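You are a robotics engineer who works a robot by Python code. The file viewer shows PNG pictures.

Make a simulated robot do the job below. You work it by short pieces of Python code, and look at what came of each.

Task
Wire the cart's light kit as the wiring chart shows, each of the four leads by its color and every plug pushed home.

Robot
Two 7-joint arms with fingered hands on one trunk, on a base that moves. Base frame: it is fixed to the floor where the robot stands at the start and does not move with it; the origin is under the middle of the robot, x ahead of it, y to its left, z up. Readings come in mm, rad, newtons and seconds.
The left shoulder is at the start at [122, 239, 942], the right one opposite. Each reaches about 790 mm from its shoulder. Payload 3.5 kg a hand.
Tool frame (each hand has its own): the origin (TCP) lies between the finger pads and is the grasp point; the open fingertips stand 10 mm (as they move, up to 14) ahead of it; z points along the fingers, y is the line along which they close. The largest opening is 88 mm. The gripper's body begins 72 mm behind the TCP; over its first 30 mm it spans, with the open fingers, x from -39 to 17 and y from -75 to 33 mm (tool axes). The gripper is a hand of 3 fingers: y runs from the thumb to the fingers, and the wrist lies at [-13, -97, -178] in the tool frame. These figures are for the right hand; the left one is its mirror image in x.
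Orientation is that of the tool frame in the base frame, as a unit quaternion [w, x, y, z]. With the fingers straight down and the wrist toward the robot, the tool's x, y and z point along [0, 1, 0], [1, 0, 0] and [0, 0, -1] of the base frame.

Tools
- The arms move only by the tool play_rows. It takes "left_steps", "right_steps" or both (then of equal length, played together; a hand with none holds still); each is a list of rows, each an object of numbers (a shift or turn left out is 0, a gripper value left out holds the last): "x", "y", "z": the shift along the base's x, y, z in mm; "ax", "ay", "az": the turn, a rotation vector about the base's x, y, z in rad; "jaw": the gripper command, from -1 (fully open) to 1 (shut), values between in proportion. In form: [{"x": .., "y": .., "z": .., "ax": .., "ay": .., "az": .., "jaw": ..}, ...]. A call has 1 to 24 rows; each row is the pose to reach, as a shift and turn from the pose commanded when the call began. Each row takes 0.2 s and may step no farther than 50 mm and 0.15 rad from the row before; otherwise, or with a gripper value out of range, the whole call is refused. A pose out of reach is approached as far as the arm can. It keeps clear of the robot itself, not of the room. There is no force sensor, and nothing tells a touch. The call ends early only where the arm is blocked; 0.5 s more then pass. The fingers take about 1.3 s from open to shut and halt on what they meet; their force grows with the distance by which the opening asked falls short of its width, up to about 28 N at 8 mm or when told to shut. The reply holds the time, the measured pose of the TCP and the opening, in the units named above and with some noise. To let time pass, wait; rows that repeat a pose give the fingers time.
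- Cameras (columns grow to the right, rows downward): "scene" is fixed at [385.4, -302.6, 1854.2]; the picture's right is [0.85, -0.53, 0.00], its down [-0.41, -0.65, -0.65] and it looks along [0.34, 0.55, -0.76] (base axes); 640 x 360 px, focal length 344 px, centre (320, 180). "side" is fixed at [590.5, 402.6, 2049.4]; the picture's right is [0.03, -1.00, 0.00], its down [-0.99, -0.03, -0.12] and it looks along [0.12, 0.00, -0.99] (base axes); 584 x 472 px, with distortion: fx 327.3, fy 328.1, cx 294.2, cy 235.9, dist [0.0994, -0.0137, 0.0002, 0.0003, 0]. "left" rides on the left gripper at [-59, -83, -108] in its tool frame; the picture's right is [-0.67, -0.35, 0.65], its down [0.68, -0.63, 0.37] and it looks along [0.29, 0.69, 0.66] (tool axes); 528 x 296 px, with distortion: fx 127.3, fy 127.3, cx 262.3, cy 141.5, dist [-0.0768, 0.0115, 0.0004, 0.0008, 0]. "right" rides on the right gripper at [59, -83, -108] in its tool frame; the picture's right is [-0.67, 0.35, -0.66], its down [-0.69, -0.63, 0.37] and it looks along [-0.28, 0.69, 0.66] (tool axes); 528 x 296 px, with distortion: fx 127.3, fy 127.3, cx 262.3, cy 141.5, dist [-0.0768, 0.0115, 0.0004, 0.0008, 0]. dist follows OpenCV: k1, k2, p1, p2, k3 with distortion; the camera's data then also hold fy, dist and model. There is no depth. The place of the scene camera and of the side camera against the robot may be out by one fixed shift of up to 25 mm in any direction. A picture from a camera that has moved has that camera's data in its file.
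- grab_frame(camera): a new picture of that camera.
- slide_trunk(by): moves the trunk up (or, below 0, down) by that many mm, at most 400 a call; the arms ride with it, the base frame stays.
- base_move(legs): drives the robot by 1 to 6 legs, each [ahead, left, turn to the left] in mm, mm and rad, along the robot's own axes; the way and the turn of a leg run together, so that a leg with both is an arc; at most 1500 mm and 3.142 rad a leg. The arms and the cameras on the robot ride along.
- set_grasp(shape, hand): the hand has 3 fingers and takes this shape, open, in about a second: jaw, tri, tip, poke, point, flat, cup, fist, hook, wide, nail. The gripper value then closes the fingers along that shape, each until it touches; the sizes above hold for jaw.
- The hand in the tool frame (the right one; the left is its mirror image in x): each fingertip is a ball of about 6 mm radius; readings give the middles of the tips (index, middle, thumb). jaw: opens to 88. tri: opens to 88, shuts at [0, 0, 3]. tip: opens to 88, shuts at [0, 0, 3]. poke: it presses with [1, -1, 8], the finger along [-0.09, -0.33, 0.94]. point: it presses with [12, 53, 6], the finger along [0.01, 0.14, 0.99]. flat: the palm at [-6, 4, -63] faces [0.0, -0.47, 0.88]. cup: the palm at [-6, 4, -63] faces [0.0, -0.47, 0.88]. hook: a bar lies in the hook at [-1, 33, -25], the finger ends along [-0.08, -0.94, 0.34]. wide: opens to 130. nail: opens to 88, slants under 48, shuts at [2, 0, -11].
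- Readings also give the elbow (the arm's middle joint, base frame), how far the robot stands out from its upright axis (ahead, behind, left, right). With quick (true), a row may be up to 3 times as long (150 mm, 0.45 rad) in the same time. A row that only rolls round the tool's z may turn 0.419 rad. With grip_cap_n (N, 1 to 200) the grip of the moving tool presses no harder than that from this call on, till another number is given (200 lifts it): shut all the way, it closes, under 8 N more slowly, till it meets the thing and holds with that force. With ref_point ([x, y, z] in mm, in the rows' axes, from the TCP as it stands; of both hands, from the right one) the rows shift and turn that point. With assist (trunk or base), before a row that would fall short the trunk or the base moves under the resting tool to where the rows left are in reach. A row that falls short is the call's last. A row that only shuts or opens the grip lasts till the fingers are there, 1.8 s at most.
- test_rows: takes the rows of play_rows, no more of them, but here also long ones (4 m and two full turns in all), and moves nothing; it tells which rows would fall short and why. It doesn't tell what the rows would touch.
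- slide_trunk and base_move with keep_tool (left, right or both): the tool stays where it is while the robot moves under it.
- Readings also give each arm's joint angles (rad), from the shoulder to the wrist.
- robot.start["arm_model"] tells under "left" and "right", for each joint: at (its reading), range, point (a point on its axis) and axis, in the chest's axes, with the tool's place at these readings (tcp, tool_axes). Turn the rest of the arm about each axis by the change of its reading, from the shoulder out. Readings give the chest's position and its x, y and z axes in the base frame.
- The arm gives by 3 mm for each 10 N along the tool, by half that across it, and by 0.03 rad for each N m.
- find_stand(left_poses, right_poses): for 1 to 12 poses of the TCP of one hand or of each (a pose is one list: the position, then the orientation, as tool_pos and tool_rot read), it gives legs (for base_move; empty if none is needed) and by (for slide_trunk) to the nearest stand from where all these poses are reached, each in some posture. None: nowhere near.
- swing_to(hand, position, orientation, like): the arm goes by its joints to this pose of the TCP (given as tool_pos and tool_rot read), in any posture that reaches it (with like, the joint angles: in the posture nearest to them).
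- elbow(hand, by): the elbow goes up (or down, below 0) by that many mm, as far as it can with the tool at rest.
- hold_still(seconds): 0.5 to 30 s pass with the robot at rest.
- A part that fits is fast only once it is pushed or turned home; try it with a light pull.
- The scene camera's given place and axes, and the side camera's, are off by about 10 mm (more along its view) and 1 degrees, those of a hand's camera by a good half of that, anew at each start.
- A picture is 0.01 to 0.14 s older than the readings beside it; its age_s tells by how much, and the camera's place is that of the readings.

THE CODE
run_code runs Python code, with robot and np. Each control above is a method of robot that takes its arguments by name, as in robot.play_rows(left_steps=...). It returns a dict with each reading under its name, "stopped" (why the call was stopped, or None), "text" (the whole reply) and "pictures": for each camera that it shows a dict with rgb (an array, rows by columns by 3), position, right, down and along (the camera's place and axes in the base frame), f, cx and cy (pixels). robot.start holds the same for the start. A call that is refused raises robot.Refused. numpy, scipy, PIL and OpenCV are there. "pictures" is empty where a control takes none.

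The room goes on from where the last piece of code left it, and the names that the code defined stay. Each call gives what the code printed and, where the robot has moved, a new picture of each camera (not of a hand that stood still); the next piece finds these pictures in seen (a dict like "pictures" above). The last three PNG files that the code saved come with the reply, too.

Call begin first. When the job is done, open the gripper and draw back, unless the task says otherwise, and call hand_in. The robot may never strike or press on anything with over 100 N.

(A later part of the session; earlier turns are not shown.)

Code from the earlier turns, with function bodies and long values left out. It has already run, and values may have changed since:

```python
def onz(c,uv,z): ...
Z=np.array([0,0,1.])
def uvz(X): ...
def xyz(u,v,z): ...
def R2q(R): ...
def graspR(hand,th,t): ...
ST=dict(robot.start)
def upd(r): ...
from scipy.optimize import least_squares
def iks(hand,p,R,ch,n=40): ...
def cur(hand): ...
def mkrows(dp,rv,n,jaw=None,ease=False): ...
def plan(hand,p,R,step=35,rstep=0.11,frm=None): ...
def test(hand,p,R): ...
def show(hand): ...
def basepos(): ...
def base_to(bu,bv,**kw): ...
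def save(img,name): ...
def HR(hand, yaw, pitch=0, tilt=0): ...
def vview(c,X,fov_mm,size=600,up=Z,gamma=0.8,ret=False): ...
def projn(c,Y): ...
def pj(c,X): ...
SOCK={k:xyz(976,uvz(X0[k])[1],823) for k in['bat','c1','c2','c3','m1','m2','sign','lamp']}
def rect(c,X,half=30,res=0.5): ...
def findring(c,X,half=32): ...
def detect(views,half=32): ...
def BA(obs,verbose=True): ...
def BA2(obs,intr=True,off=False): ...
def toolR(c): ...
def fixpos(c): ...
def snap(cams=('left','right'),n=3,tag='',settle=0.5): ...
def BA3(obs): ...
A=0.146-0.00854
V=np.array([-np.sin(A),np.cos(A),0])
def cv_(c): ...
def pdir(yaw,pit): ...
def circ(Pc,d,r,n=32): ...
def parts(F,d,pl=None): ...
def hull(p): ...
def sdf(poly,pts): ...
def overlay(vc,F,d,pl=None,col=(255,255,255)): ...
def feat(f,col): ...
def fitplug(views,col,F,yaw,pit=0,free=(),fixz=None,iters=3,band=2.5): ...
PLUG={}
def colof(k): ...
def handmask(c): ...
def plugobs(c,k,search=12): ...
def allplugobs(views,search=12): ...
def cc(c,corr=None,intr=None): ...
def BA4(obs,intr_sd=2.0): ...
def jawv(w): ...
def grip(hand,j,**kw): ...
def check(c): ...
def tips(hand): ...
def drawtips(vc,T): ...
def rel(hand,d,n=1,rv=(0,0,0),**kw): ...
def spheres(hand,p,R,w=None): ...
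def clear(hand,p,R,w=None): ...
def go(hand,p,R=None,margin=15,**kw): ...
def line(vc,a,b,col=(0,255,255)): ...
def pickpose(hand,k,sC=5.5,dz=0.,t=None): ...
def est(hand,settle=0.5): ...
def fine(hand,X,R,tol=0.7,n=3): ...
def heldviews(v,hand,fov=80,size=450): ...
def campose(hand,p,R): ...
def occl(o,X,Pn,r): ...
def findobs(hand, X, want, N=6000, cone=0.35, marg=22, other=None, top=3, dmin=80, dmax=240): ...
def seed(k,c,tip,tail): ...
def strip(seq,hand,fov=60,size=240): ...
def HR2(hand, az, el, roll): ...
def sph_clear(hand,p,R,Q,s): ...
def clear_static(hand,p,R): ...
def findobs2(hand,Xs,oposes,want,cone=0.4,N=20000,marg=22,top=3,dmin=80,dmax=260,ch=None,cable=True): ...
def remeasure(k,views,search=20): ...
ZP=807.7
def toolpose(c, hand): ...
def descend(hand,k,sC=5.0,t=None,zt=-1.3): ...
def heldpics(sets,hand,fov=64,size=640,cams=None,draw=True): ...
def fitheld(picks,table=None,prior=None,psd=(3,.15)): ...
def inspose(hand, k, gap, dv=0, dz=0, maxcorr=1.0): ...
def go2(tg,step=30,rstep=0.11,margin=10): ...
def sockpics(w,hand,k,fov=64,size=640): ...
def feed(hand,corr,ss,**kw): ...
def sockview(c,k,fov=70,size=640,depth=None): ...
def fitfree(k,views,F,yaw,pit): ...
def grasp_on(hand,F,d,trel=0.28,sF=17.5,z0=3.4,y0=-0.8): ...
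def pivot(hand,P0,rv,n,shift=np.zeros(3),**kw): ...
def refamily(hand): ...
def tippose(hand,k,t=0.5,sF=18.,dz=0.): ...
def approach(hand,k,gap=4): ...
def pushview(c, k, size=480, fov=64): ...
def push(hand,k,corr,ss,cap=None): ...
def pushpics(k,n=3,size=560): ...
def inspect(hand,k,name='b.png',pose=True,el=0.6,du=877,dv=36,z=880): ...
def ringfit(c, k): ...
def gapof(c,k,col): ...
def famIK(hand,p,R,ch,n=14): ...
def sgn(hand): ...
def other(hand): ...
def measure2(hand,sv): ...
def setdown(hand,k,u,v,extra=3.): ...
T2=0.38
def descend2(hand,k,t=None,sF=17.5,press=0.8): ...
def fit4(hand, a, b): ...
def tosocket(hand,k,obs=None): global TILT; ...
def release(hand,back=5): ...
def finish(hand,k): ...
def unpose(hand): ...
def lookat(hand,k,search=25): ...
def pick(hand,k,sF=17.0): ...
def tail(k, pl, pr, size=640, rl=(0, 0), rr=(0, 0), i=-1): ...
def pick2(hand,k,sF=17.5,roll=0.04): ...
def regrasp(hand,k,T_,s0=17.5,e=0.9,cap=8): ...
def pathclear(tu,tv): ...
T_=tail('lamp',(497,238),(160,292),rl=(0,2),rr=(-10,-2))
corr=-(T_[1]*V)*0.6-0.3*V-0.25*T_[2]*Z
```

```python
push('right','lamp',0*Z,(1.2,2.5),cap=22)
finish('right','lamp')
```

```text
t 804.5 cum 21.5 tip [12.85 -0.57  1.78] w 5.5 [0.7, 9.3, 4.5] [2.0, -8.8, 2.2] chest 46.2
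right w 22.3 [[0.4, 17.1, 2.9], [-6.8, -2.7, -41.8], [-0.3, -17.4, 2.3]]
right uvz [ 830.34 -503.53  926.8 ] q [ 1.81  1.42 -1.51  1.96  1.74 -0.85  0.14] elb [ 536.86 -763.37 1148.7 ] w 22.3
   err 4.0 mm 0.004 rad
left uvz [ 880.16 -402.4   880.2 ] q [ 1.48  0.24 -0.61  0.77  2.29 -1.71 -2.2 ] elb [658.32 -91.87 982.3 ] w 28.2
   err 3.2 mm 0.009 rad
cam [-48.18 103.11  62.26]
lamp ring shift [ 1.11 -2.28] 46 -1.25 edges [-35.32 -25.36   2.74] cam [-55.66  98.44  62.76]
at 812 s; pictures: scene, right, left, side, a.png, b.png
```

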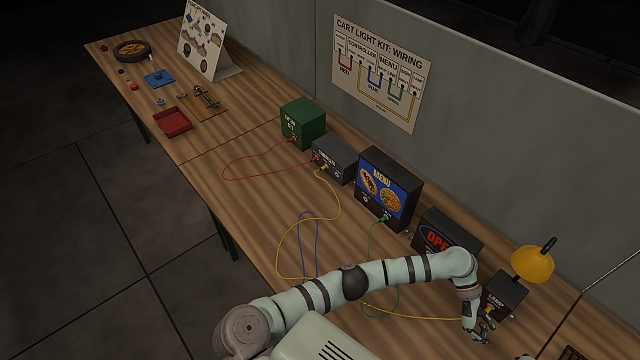

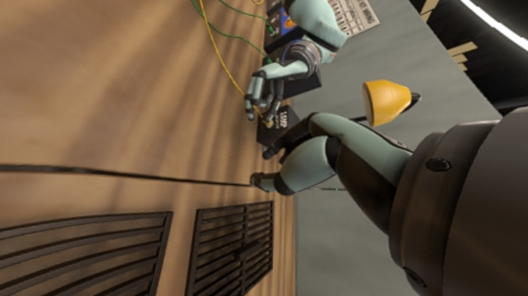

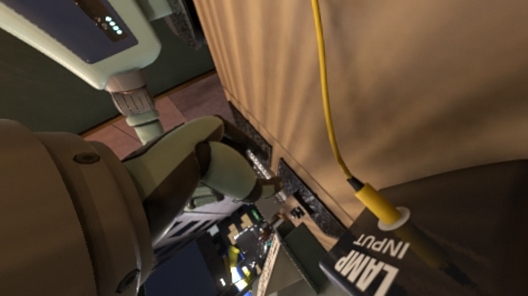

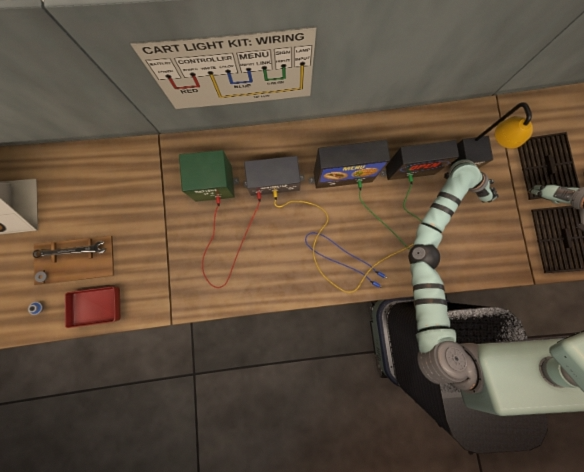

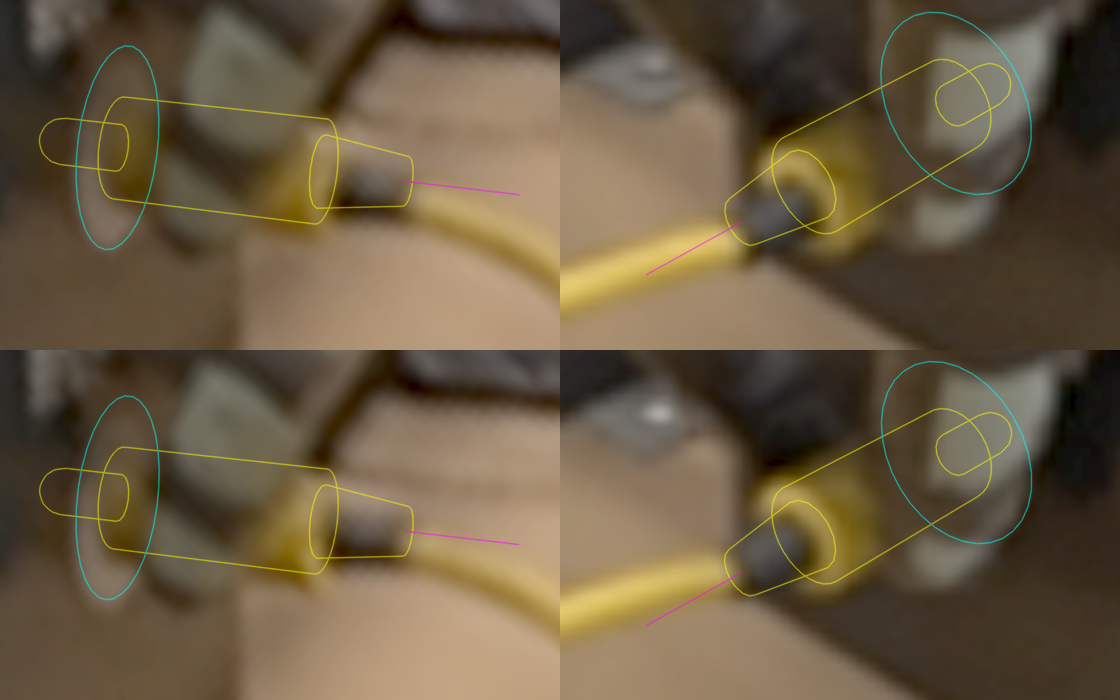

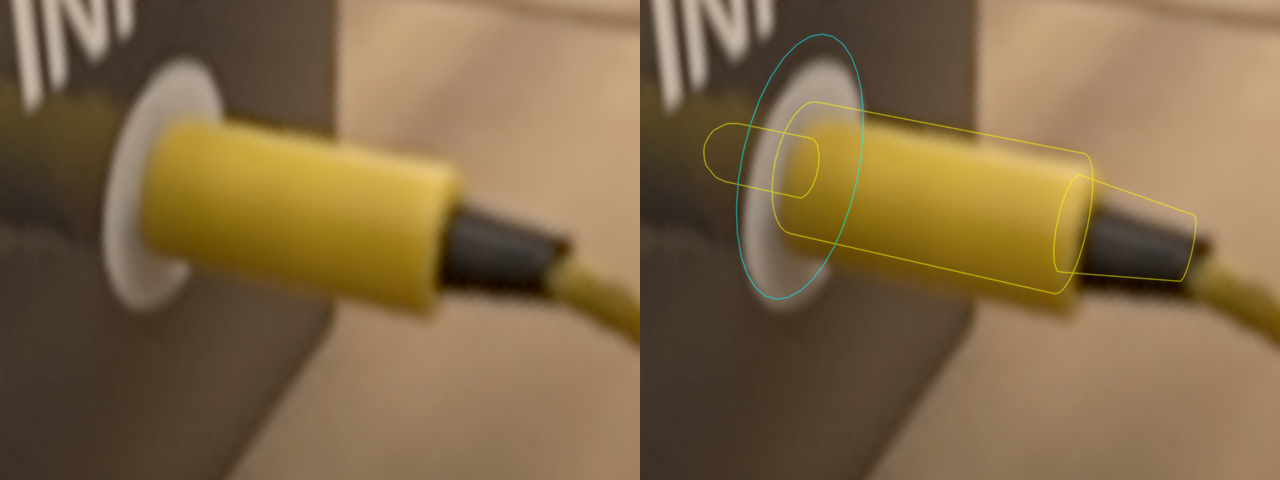

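```python
bu,bv,_=basepos()
go('left',xyz(850,bv-20,965),HR2('left',1.5,0.3,-1.2))
go('right',xyz(bu+520,bv-250,945),HR('right',1.0,0.0,0.3))
go('left',xyz(bu+635,bv-66,965),HR2('left',1.33,.12,-.9))
base_to(130,bv);print(pathclear(130,220));base_to(130,220);show('left');show('right')
for k in ('bl1','bl2'): print(k,uvz(PLUG[k]['C2']),PLUG[k]['yaw']-A)
v=snap();save(np.hstack([vview(cv_(v['right']),xyz(620,30,806),260,700),vview(cv_(v['left']),xyz(620,30,806),260,700)]),'a.png')
```

```text
left uvz [ 848.76 -311.95  965.2 ] q [ 1.17  0.59 -0.47  1.47  2.34 -1.32 -1.71] elb [624.06  43.6  933.4 ] w 28.2
   err 2.7 mm 0.006 rad
right uvz [ 780.   -540.48  946.3 ] q [ 1.8   1.64 -1.48  2.13  1.82 -0.87  0.08] elb [ 478.09 -793.4  1157.2 ] w 22.3
   err 3.1 mm 0.002 rad
left uvz [ 896.33 -355.58  965.9 ] q [ 1.17  0.43 -0.44  1.32  2.22 -1.02 -1.65] elb [626.92  -5.05 911.5 ] w 28.2
   err 1.6 mm 0.006 rad
base [ 130.89 -290.07   -0.01]
{'left': np.float64(90.5), 'right': np.float64(125.4)}
base [124.71 208.98   0.  ]
left uvz [761.3 150.5 967.3] q [ 1.17  0.43 -0.44  1.32  2.22 -1.02 -1.65] elb [485.84 498.13 914.5 ] w 28.2
right uvz [647.35 -36.15 946.9 ] q [ 1.8   1.64 -1.48  2.13  1.82 -0.87  0.07] elb [ 350.02 -289.59 1155.8 ] w 22.3
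bl1 [619.62   1.13 809.13] -2.196166820791901
bl2 [588.09  24.45 809.04] -2.189032082693846
at 822 s; pictures: scene, right, left, side, a.png
```

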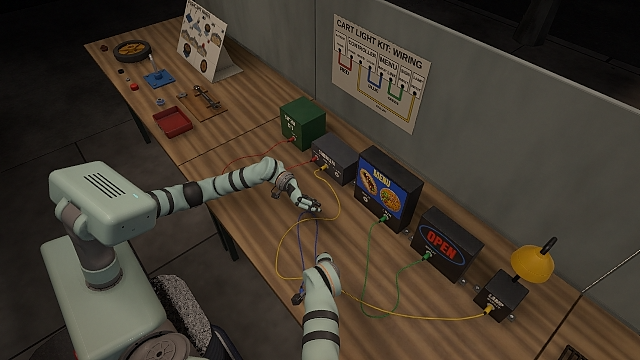

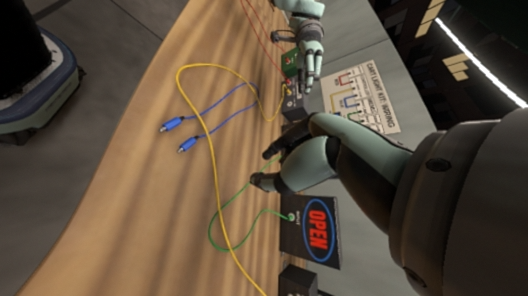

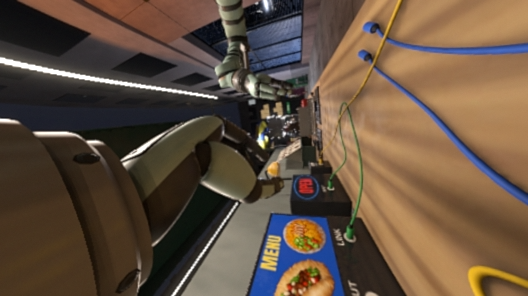

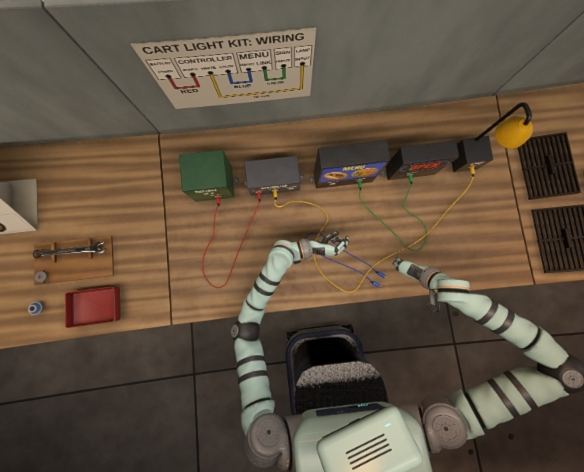

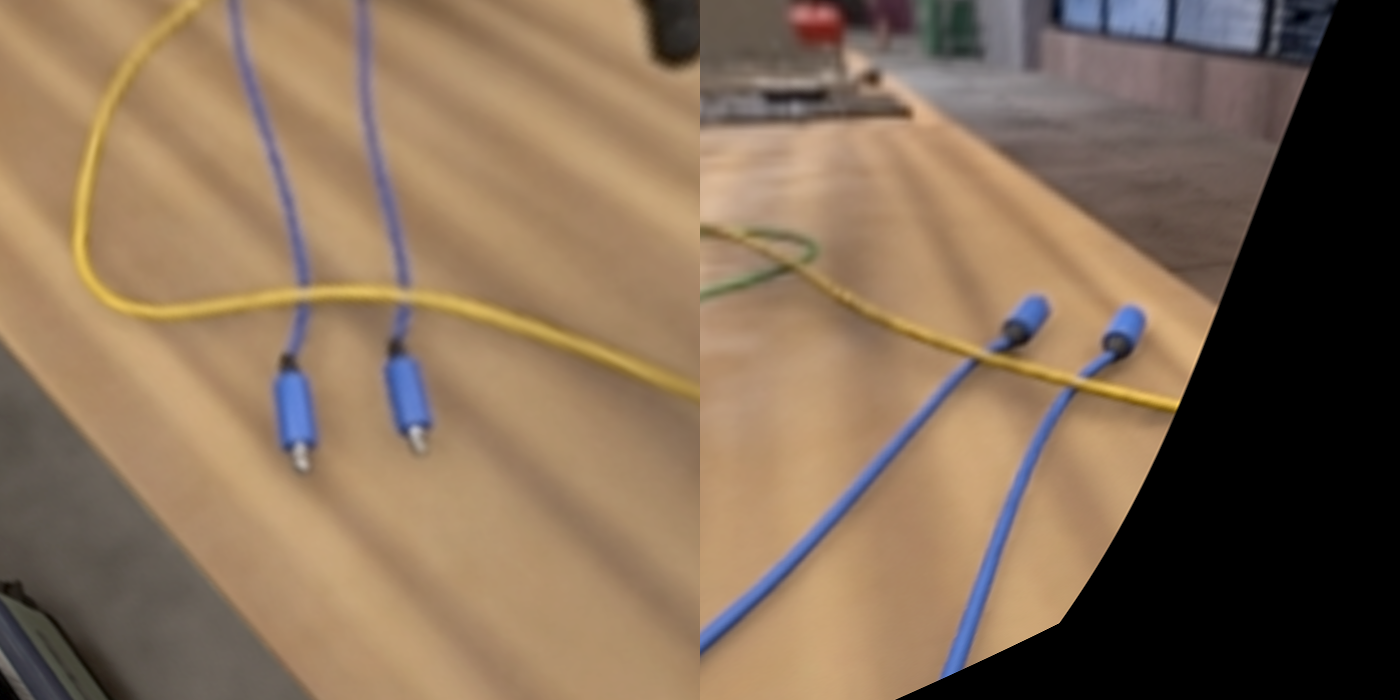

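```python
v=lookat('right','bl1',30);show('right')
```

```text
right uvz [623.81   5.27 855.7 ] q [ 2.02  0.92 -1.86  1.99  1.98 -2.06  2.69] elb [ 497.5  -137.16 1162.5 ] w 22.3
   err 0.8 mm 0.011 rad
bl1 3 views [620.19   0.58 807.8 ] yaw -2.183 e 0.21 moved [ 0.57 -0.55 -1.33] 0.013
right uvz [623.81   5.27 855.6 ] q [ 2.01  0.92 -1.86  1.99  1.98 -2.06  2.69] elb [ 497.5  -137.16 1162.5 ] w 22.3
at 828 s; pictures: scene, right, side, a.png
```

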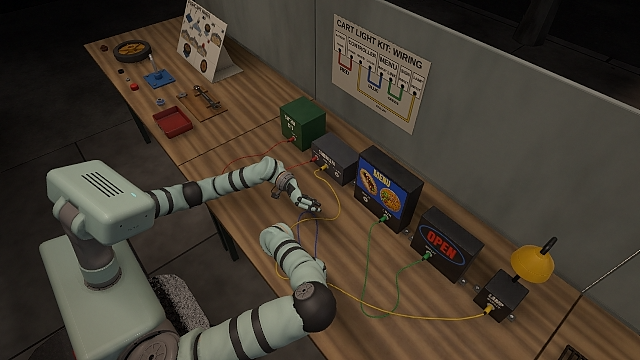

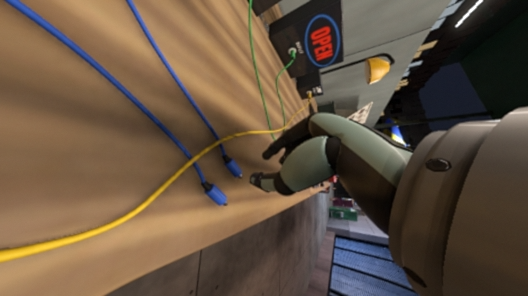

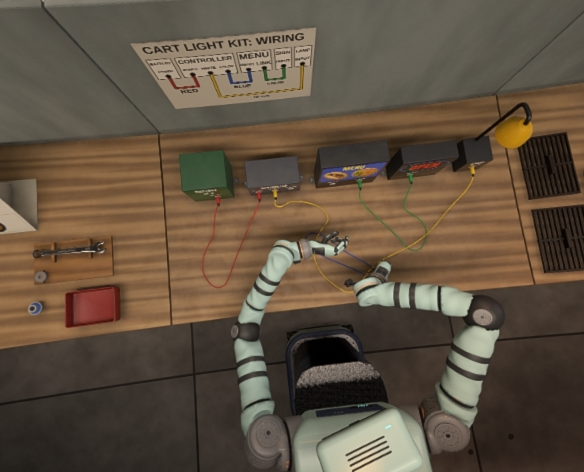

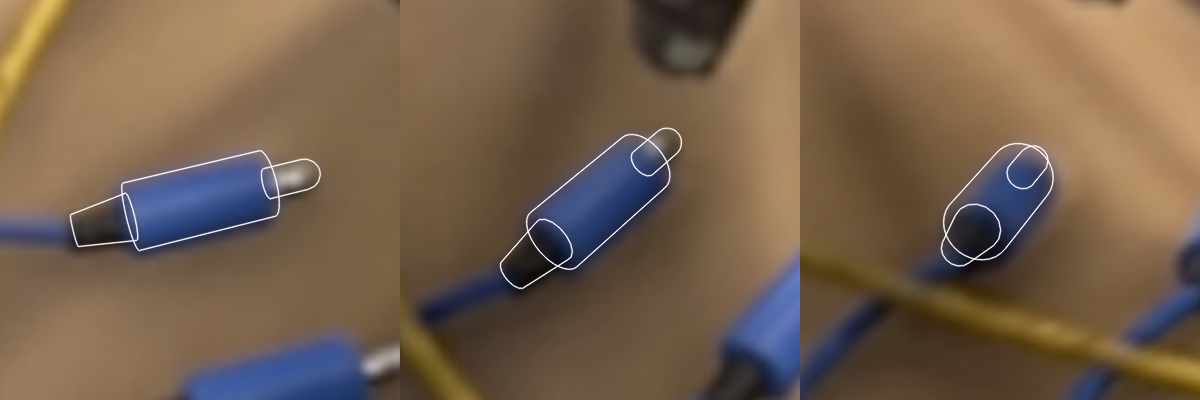

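```python
save(pick2('right','bl1',sF=17.0),'a.png');show('right')
```

```text
fine 1 [0.26 0.6  0.81] [3.81 5.41 4.06]
fine 2 [ 0.32  0.61 -0.12] [-0.21 -4.88  2.57]
at [ 0.96 -0.82  0.12] [807.47 849.87 808.47]
right w 8.0 [[-0.7, 10.5, 4.4], [-7.6, -2.8, -42.0], [-1.0, -12.3, 3.9]]
[np.float64(807.3), np.float64(852.1), np.float64(809.0)] [[-0.7, 10.5, 4.4], [-6.9, -3.1, -42.0], [-1.4, -11.9, 1.9]] 7.7
840.1 [[1.3, 9.7, 4.1], [-7.0, -3.3, -43.6], [0.8, -12.4, 1.8]] 8.4
right uvz [621.55   4.27 823.1 ] q [ 1.96  0.87 -1.9   1.99  1.88 -2.04  2.74] elb [ 510.09 -128.61 1146.3 ] w 8.4
at 840 s; pictures: scene, right, side, a.png
```

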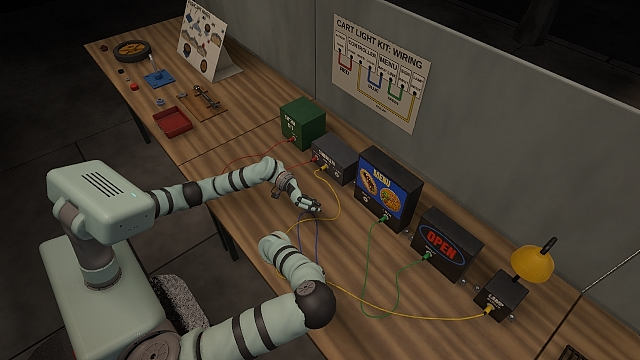

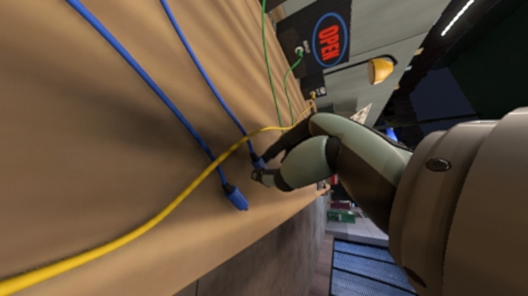

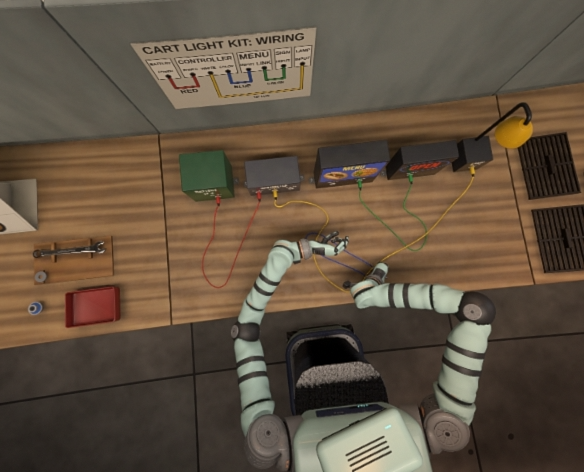

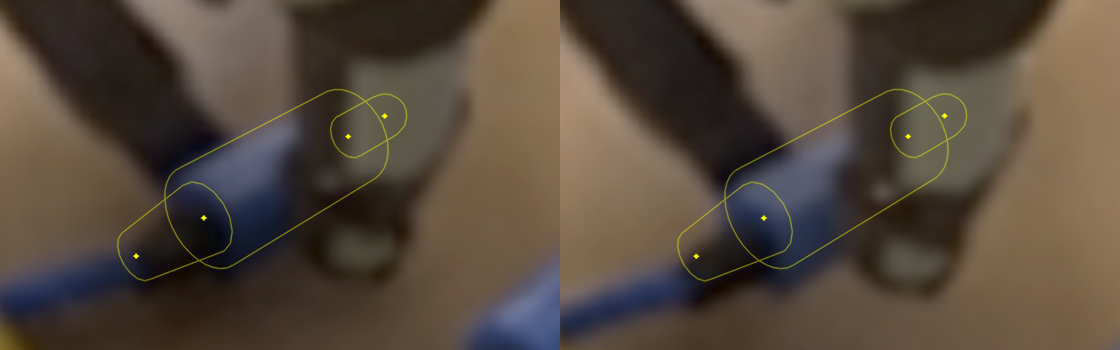

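```python
bu,bv,_=basepos();sv=uvz(SOCK['c3'])[1]
go('right',xyz(612,-55,832),graspR('right',A-1.5,T2),step=22,rstep=.12,margin=8,quiet=True)
go('right',xyz(655,-70,843),graspR('right',A-0.7,T2),step=22,rstep=.12,margin=8,quiet=True)
go('right',xyz(bu+580,bv-190,848),graspR('right',A,T2),step=22,rstep=.12,margin=8)
w=snap(('right',));print(ST['time'],ST['right_fingertips'],pathclear(260,sv+76));save(heldpics([w],'right',size=560),'a.png')
```

```text
right uvz [706.82  17.91 846.9 ] q [ 1.67  1.3  -1.61  1.75  2.27 -0.64 -1.04] elb [ 435.67 -248.44 1113.5 ] w 8.6
   err 2.4 mm 0.004 rad
845.8 [[1.3, 9.4, 3.6], [-7.0, -3.3, -43.6], [-1.3, -12.2, 2.7]] {'left': np.float64(68.6), 'right': np.float64(24.9)}
at 846 s; pictures: scene, right, side, a.png
```

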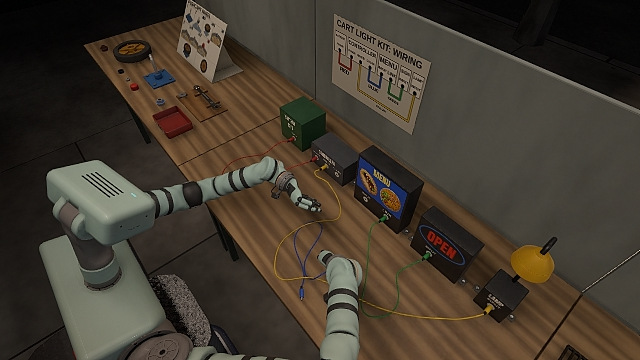

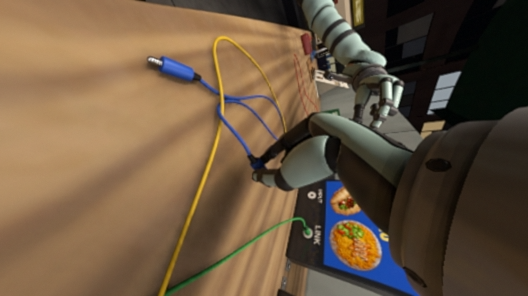

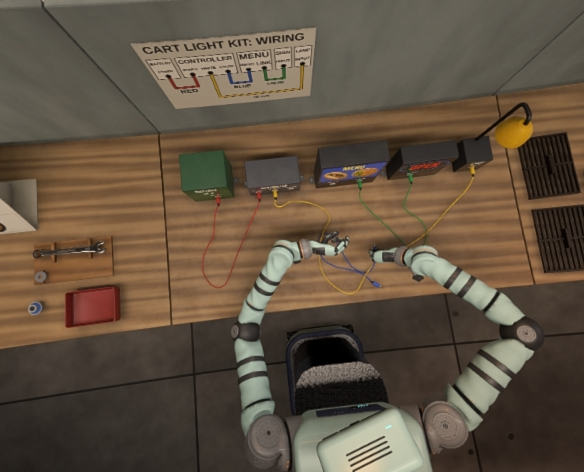

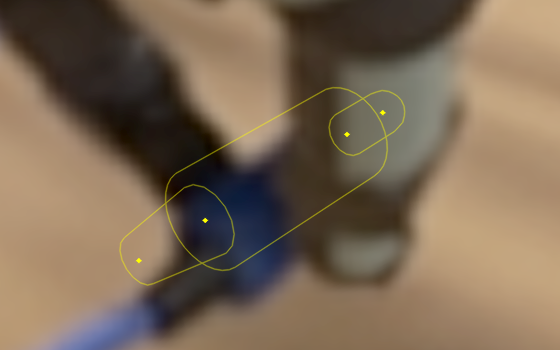

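```python
base_to(260,sv+76);print(ST['time'],ST['right_fingertips'],ST['right_grip_width'])
va,vb=measure2('right',sv)
```

```text
base [265.1  369.26   0.  ]
848.0 [[0.0, 9.1, 3.8], [-7.0, -3.3, -43.6], [-0.1, -13.0, 3.3]] 6.0
right uvz [830.  257.4 847.3] q [ 1.81  1.15 -1.75  1.81  2.01 -0.49 -0.72] elb [ 604.83  -43.59 1130.7 ] w 6.0
   err 4.0 mm 0.004 rad
853.0 0.0 [[1.9, 3.3, 3.3], [-7.0, -3.3, -43.6], [0.5, -6.2, 2.1]]
right uvz [795.89 282.3  855.4 ] q [ 1.64  1.1  -1.46  1.73  2.44 -0.93 -1.26] elb [ 610.43  -45.47 1095.1 ] w 0.0
left uvz [896.65 314.5  966.1 ] q [ 1.16  0.42 -0.43  1.31  2.23 -1.03 -1.66] elb [620.07 658.44 918.9 ] w 28.2
at 853 s; pictures: scene, right, left, side, a.png
```

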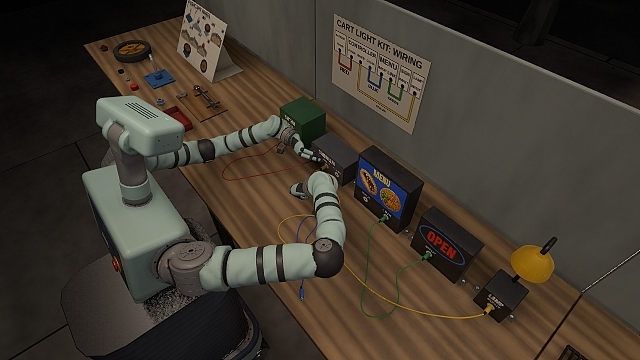

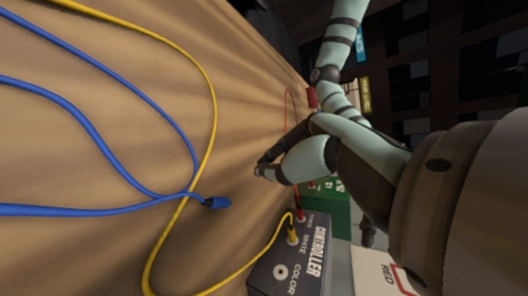

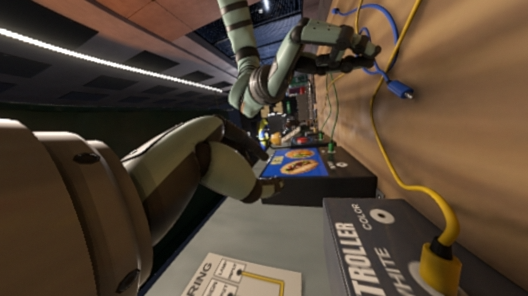

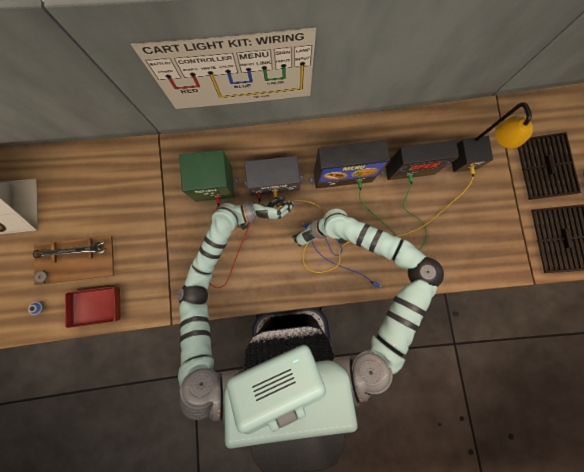

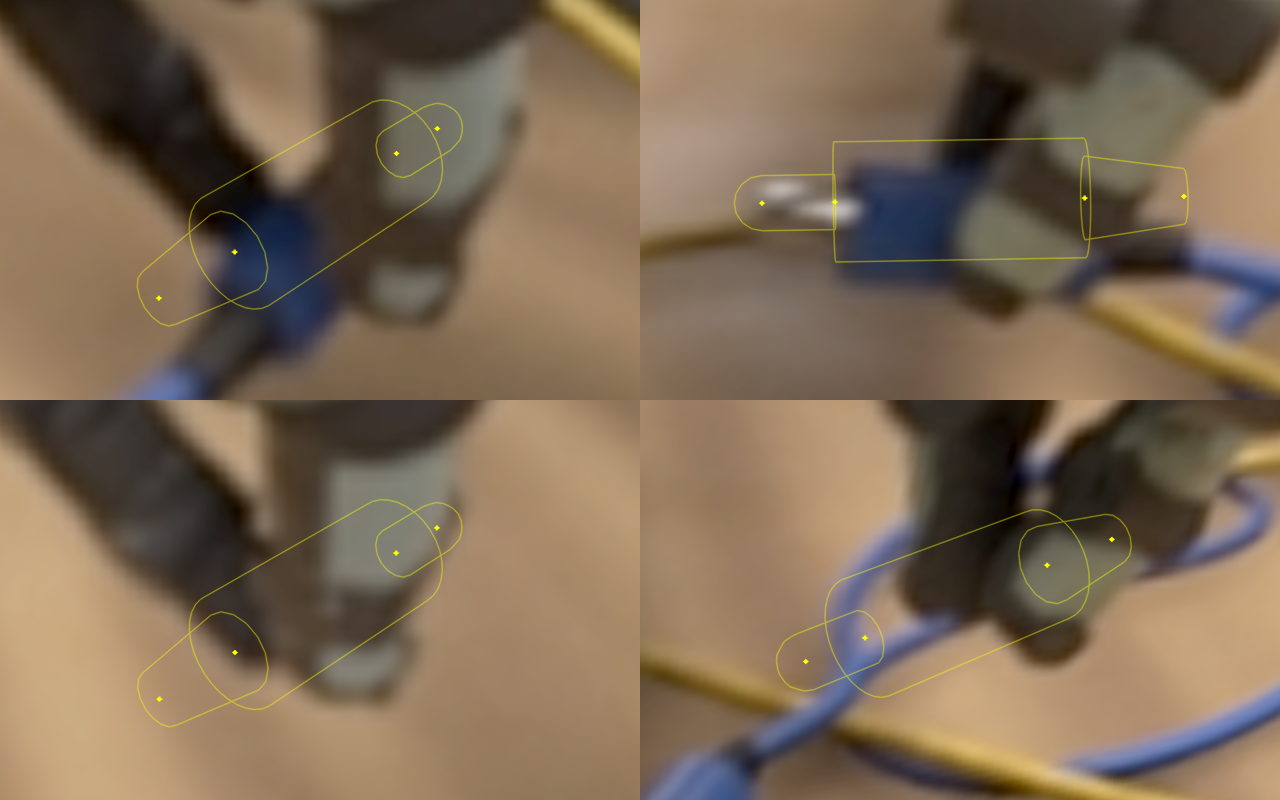

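```python
grip('right',jawv(22));v=snap()
cr,cl=cv_(v['right']),cv_(v['left'])
a=onz(cr,(217,203),ZP);b=onz(cl,(399,89),ZP);print(uvz(a),uvz(b))
X0=(a+b)/2;HV=[vview(c,X0,110,600,ret=True) for c in(cr,cl)]
save(np.hstack([vc['rgb'] for vc in HV]),'a.png')
```

```text
right w 21.6 [[-0.1, 16.9, 3.1], [-6.9, -2.7, -40.7], [0.3, -18.0, 2.1]]
[829.65 246.08 807.7 ] [828.56 249.38 807.7 ]
at 854 s; pictures: scene, right, side, a.png
```

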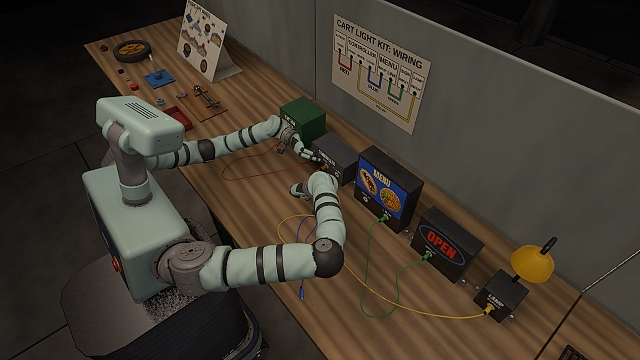

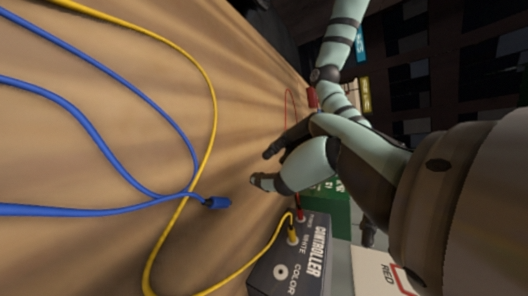

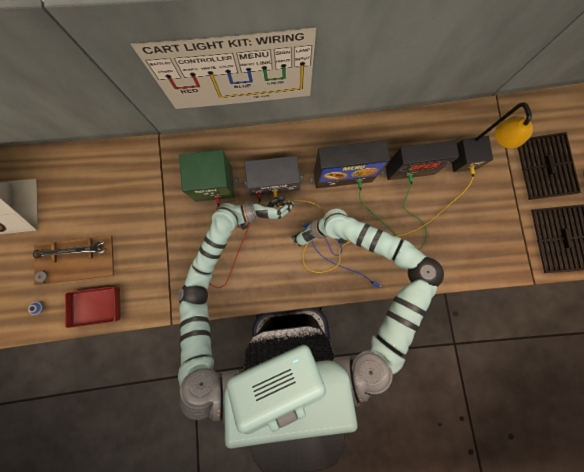

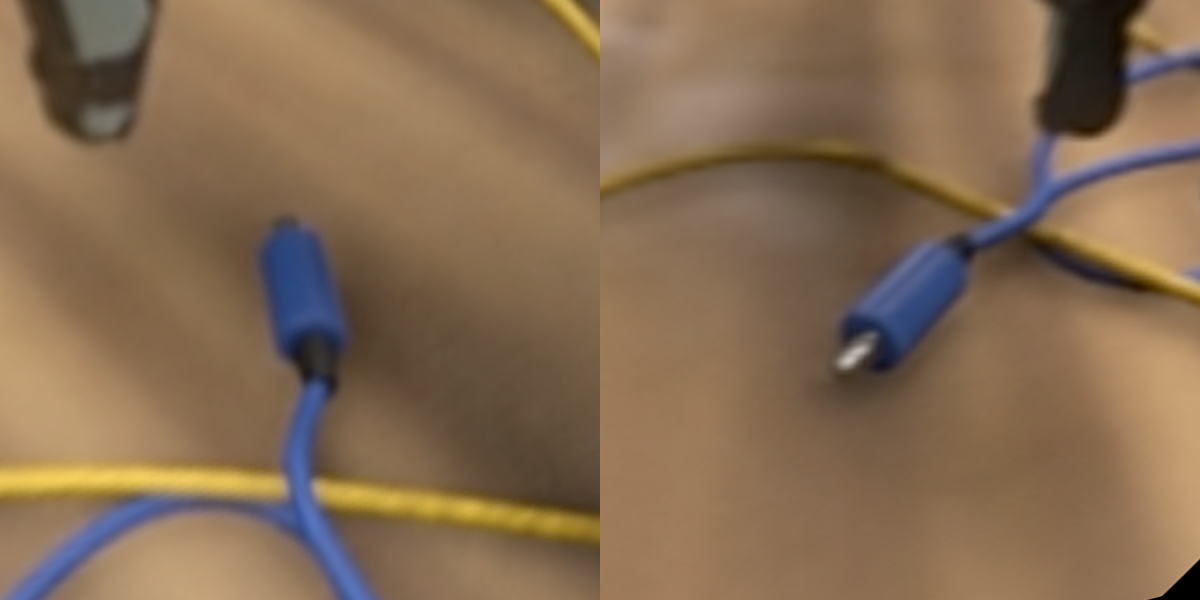

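```python
a=onz(HV[1],(862,350-0) if False else (262,350),ZP);b=onz(HV[1],(345,255),ZP);yw=np.arctan2(*(a-b)[1::-1]);print(uvz(a),uvz(b),yw-A)
for fr in((),('pit',)):
    F,yw2,pt,pl,e=fitplug([cr,cl],colof('bl1'),a,yw,iters=4,fixz=ZP if not fr else None);print(uvz(F),uvz(F-12.5*pdir(yw2,pt)),yw2-A,pt,e)
save(np.hstack([overlay(vview(c,F-12*pdir(yw2,pt),70,500,ret=True),F,pdir(yw2,pt)) for c in(cr,cl)]),'a.png')
```

```text
[836.57 263.55 807.7 ] [819.27 232.16 807.7 ] 1.0670273688062502
[835.72 258.23 807.94] [828.8  247.82 807.94] 0.9836050725552589 -6.77985597692268e-05 0.30584999235110666
[835.33 258.13 808.88] [828.59 247.62 808.27] 1.0005806557546013 0.049080903646489225 0.3035139121600574
at 854 s; pictures: a.png
```

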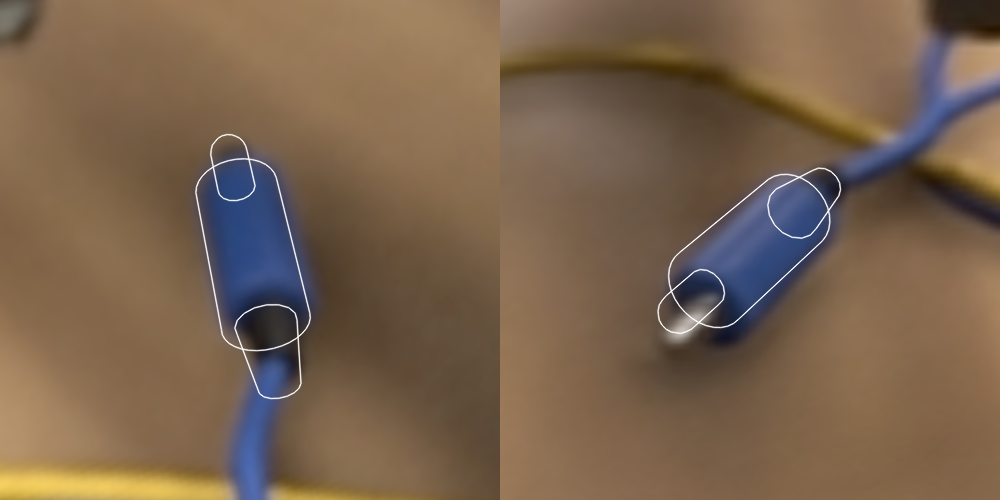

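```python
p=PLUG['bl1'];p['C']=p['C2']=xyz(829.5,247,ZP);p['yaw']=A+1.0
go('left',xyz(840,500,1000),HR2('left',1.5,0.3,-1.2))
X,R=tippose('right','bl1',T2);print(clear('right',X+10*Z,R),clear('right',X+45*Z,R))
go('right',X+55*Z-10*V,graspR('right',A+0.45,T2));va=snap(('right',))
go('right',X+50*Z+20*pdir(A+1,0),R);vb=snap(('right',))
go('right',X+45*Z,R);vc_=snap(('right',))
save(remeasure('bl1',[va['right'],vb['right'],vc_['right']],25),'a.png')
```

```text
left uvz [840.04 500.72 998.5 ] q [ 1.05  0.85 -0.28  1.48  2.69 -1.62 -1.69] elb [582.52 783.27 954.2 ] w 28.2
   err 1.7 mm 0.009 rad
(6.845397652935162, 'table') (39.2513779949287, 'menu')
right uvz [825.06 232.64 863.8 ] q [ 1.61  1.16 -1.43  1.62  2.56 -1.04 -1.36] elb [ 602.75  -59.35 1092.2 ] w 22.4
   err 2.1 mm 0.004 rad
right uvz [838.97 258.78 862.2 ] q [ 1.49  0.83 -1.09  1.19  2.73 -1.81 -1.5 ] elb [ 641.33    7.19 1035.4 ] w 22.4
   err 2.6 mm 0.008 rad
right uvz [825.39 242.28 855.4 ] q [ 1.45  0.9  -1.07  1.28  2.71 -1.79 -1.51] elb [ 629.26   -9.31 1033.  ] w 22.4
   err 0.9 mm 0.006 rad
bl1 2 views [830.38 251.57 807.66] yaw 0.961 e 0.20 moved [ 0.88  4.57 -0.04] -0.039
at 861 s; pictures: scene, right, left, side, a.png
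```

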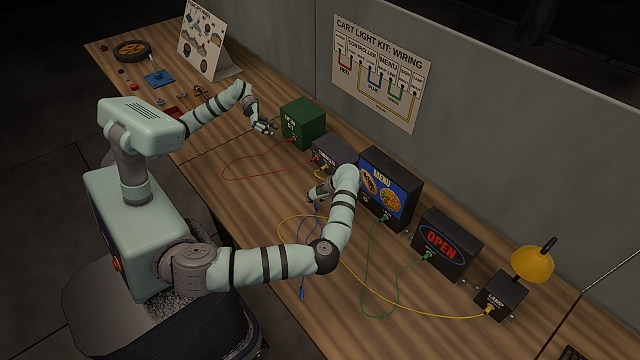

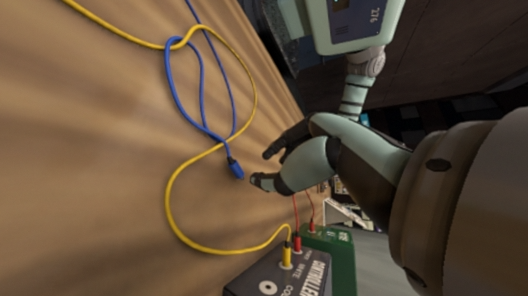

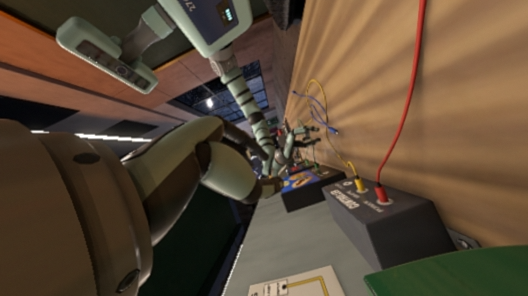

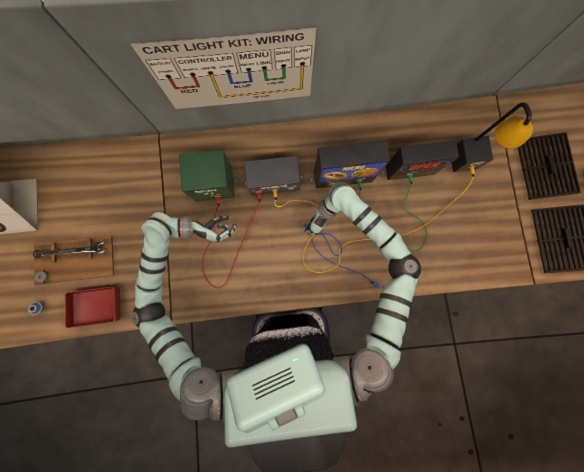

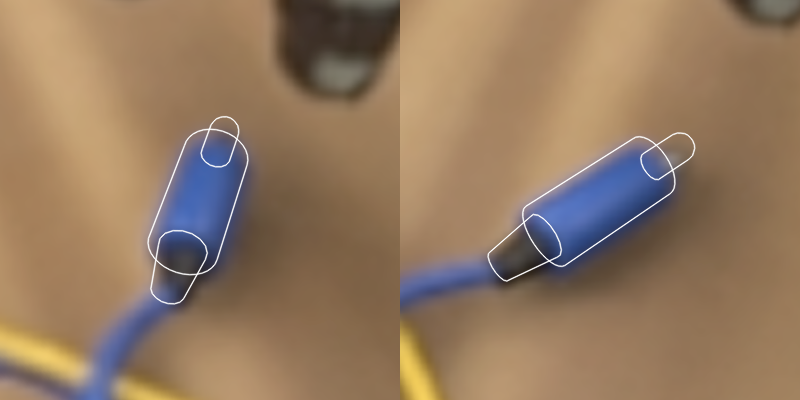

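```python
vs=[cv_(c['right']) for c in(va,vb,vc_)]+[cr]
F,yw2,pt,pl,e=fitplug(vs,colof('bl1'),PLUG['bl1']['C']+12.5*pdir(A+.96,0),A+.96,pit=-.1,iters=4);d=pdir(yw2,pt);print(uvz(F),uvz(F-12.5*d),yw2-A,pt,e)
save(np.hstack([overlay(vview(c,F-12*d,70,350,ret=True),F,d) for c in vs]),'a.png')
```

```text
[836.66 261.04 805.53] [830.76 250.6  809.05] 1.0562042255921784 -0.2857559297682995 0.1766239345961955
at 861 s; pictures: a.png
```

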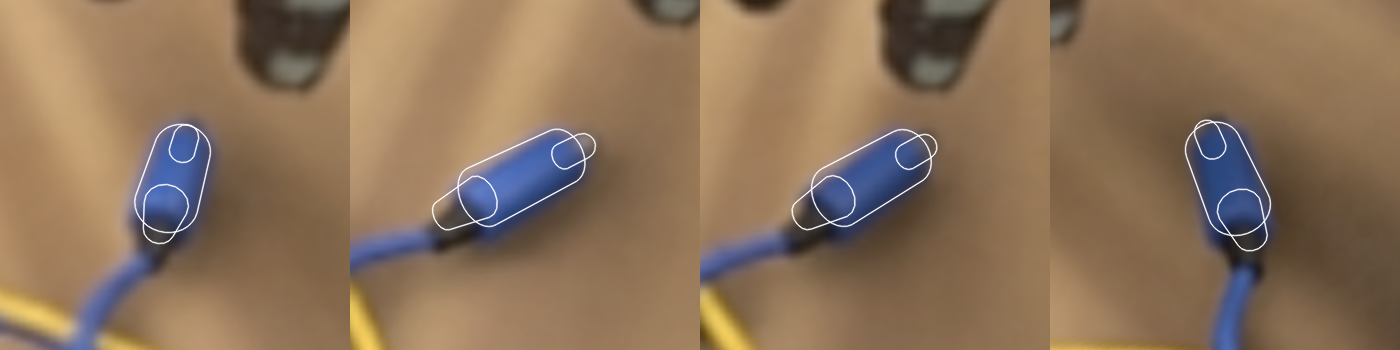

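```python
HV=[vview(c,F-12*d,70,350,ret=True) for c in vs]
def tri(vcs,px,x0):
    r=least_squares(lambda x:np.concatenate([pj(vc,x)-np.array(q,float) for vc,q in zip(vcs,px) if q is not None]),x0);print(uvz(r.x),r.fun.round(0));return r.x
E=tri(HV,[(152,255),(87,240),(93,240),(195,268)],F-35*d)
Tp=tri(HV,[(190,120),(240,146),(230,146),(155,117)],F+9*d)
d2=(Tp-E)/np.linalg.norm(Tp-E);print(np.linalg.norm(Tp-E),np.arcsin(d2[2]),np.arctan2(d2[1],d2[0])-A,uvz(E+22.5*d2))
save(np.hstack([overlay(vview(c,F-12*d,70,350,ret=True),E+35*d2,d2) for c in vs]),'a.png')
```

```text
[818.37 231.21 809.16] [-1.  3. -2. -2.  3.  0.  1. -2.]
[841.78 268.6  804.34] [ 0.  8.  1. -7.  2. -6.  3.  5.]
44.377629263675175 -0.10889830095908706 1.011466316140347 [830.24 250.16 806.72]
at 861 s; pictures: a.png
```

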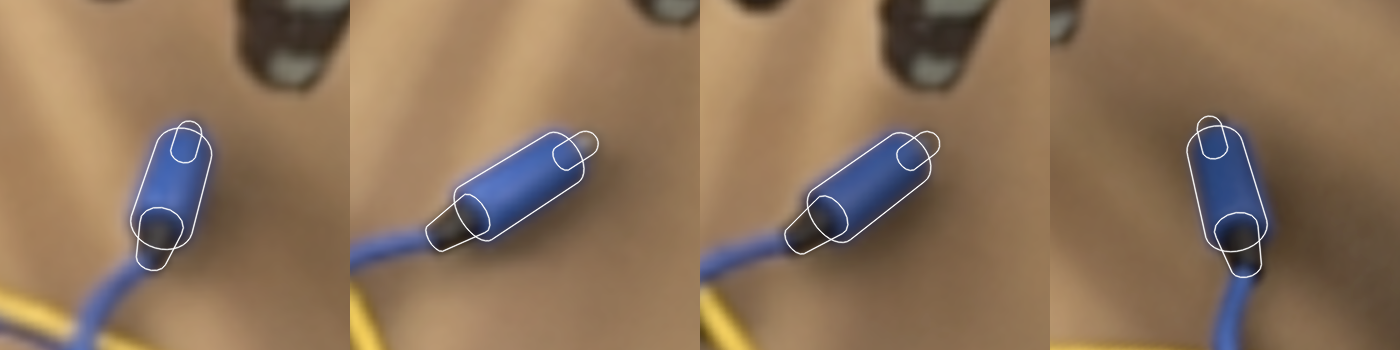

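```python
p=PLUG['bl1'];p['C']=p['C2']=xyz(830.1,250.0,ZP);p['yaw']=A+1.01
X,R=descend2('right','bl1',sF=17.0,press=1.5);print(ST['right_fingertips'])
grip('right',1.0,grip_cap_n=2);upd(robot.hold_still(seconds=0.5));rel('right',-1.2*Z,1);w2=snap(('right',));print(ST['right_fingertips'],ST['right_grip_width'])
rel('right',8*Z,2,grip_cap_n=2.6);w3=snap(('right',));print(ST['right_fingertips'],ST['right_grip_width'])
save(np.hstack([heldpics([w],'right',size=560) for w in (w2,w3)]),'a.png')
```

```text
fine 1 [0.26 0.8  0.83] [ 2.49  1.66 -1.83]
fine 2 [-1.64  0.46  0.  ] [-6.64 -3.83 -1.25]
at [-0.83 -0.07  0.08] [807.51 850.6  808.2 ]
[[-0.1, 16.9, 3.1], [-6.9, -2.7, -40.7], [0.3, -18.0, 2.1]]
right w 11.3 [[0.0, 13.1, 4.1], [-6.9, -2.7, -40.7], [-0.2, -11.7, 2.9]]
[[-0.1, 12.4, 4.2], [-7.0, -3.3, -43.9], [0.2, -9.8, 2.5]] 8.3
[[0.5, 11.5, 3.8], [-7.0, -3.3, -43.9], [0.3, -11.5, 3.1]] 7.7
at 872 s; pictures: scene, right, side, a.png
```

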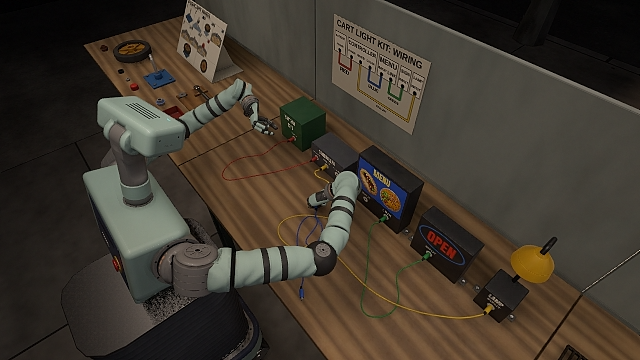

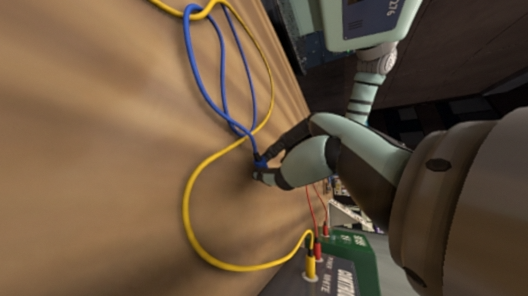

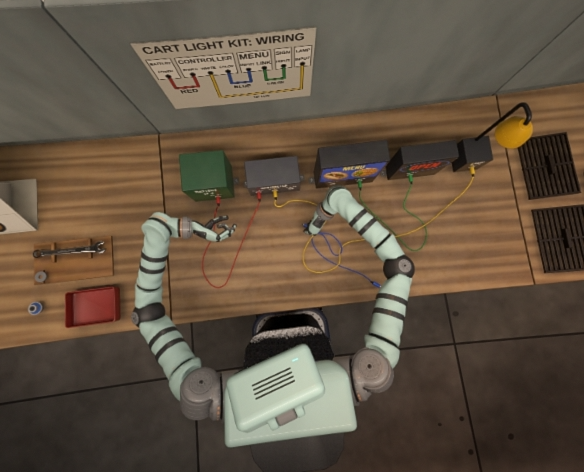

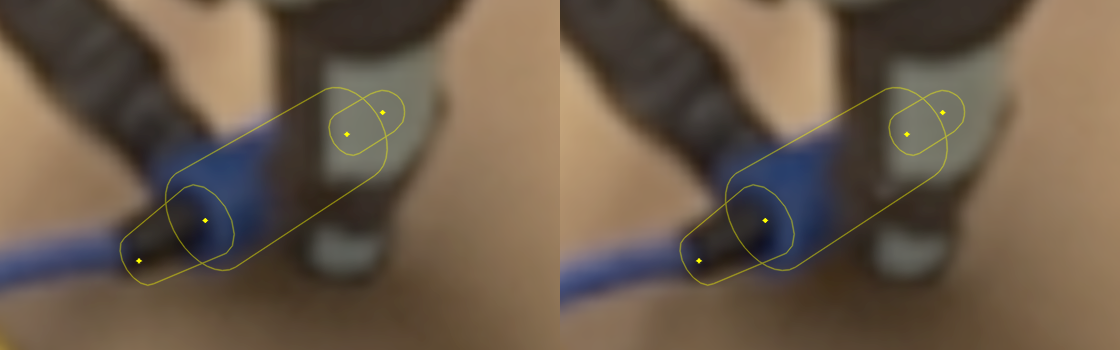

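```python
go('right',xyz(850,365,824),graspR('right',A+0.7,T2),step=22,margin=3,quiet=True)
w=snap(('right',));print(ST['right_fingertips'],ST['right_grip_width'])
go('right',xyz(830,253,846),graspR('right',A,T2),step=22,margin=8)
go('left',xyz(895,304,965),HR2('left',1.33,.12,-.9),margin=10)
va=snap();print(ST['time'],ST['right_fingertips'],ST['right_grip_width'])
save(heldpics([va],'right',cams=('right','left')),'a.png')
```

```text
[[0.3, 10.2, 4.0], [-7.0, -3.3, -43.9], [0.5, -10.9, 3.0]] 8.4
right uvz [828.85 252.   843.9 ] q [ 1.42  1.13 -1.22  1.81  1.83 -0.83 -0.54] elb [ 591.92  -65.43 1057.7 ] w 8.4
   err 2.6 mm 0.004 rad
left uvz [893.53 301.4  965.3 ] q [ 1.16  0.39 -0.43  1.29  2.22 -1.03 -1.67] elb [624.96 649.99 917.3 ] w 28.2
   err 3.0 mm 0.005 rad
879.3 [[0.3, 10.2, 4.0], [-7.0, -3.3, -43.9], [-0.1, -10.7, 3.1]] 8.4
at 879 s; pictures: scene, right, left, side, a.png
```

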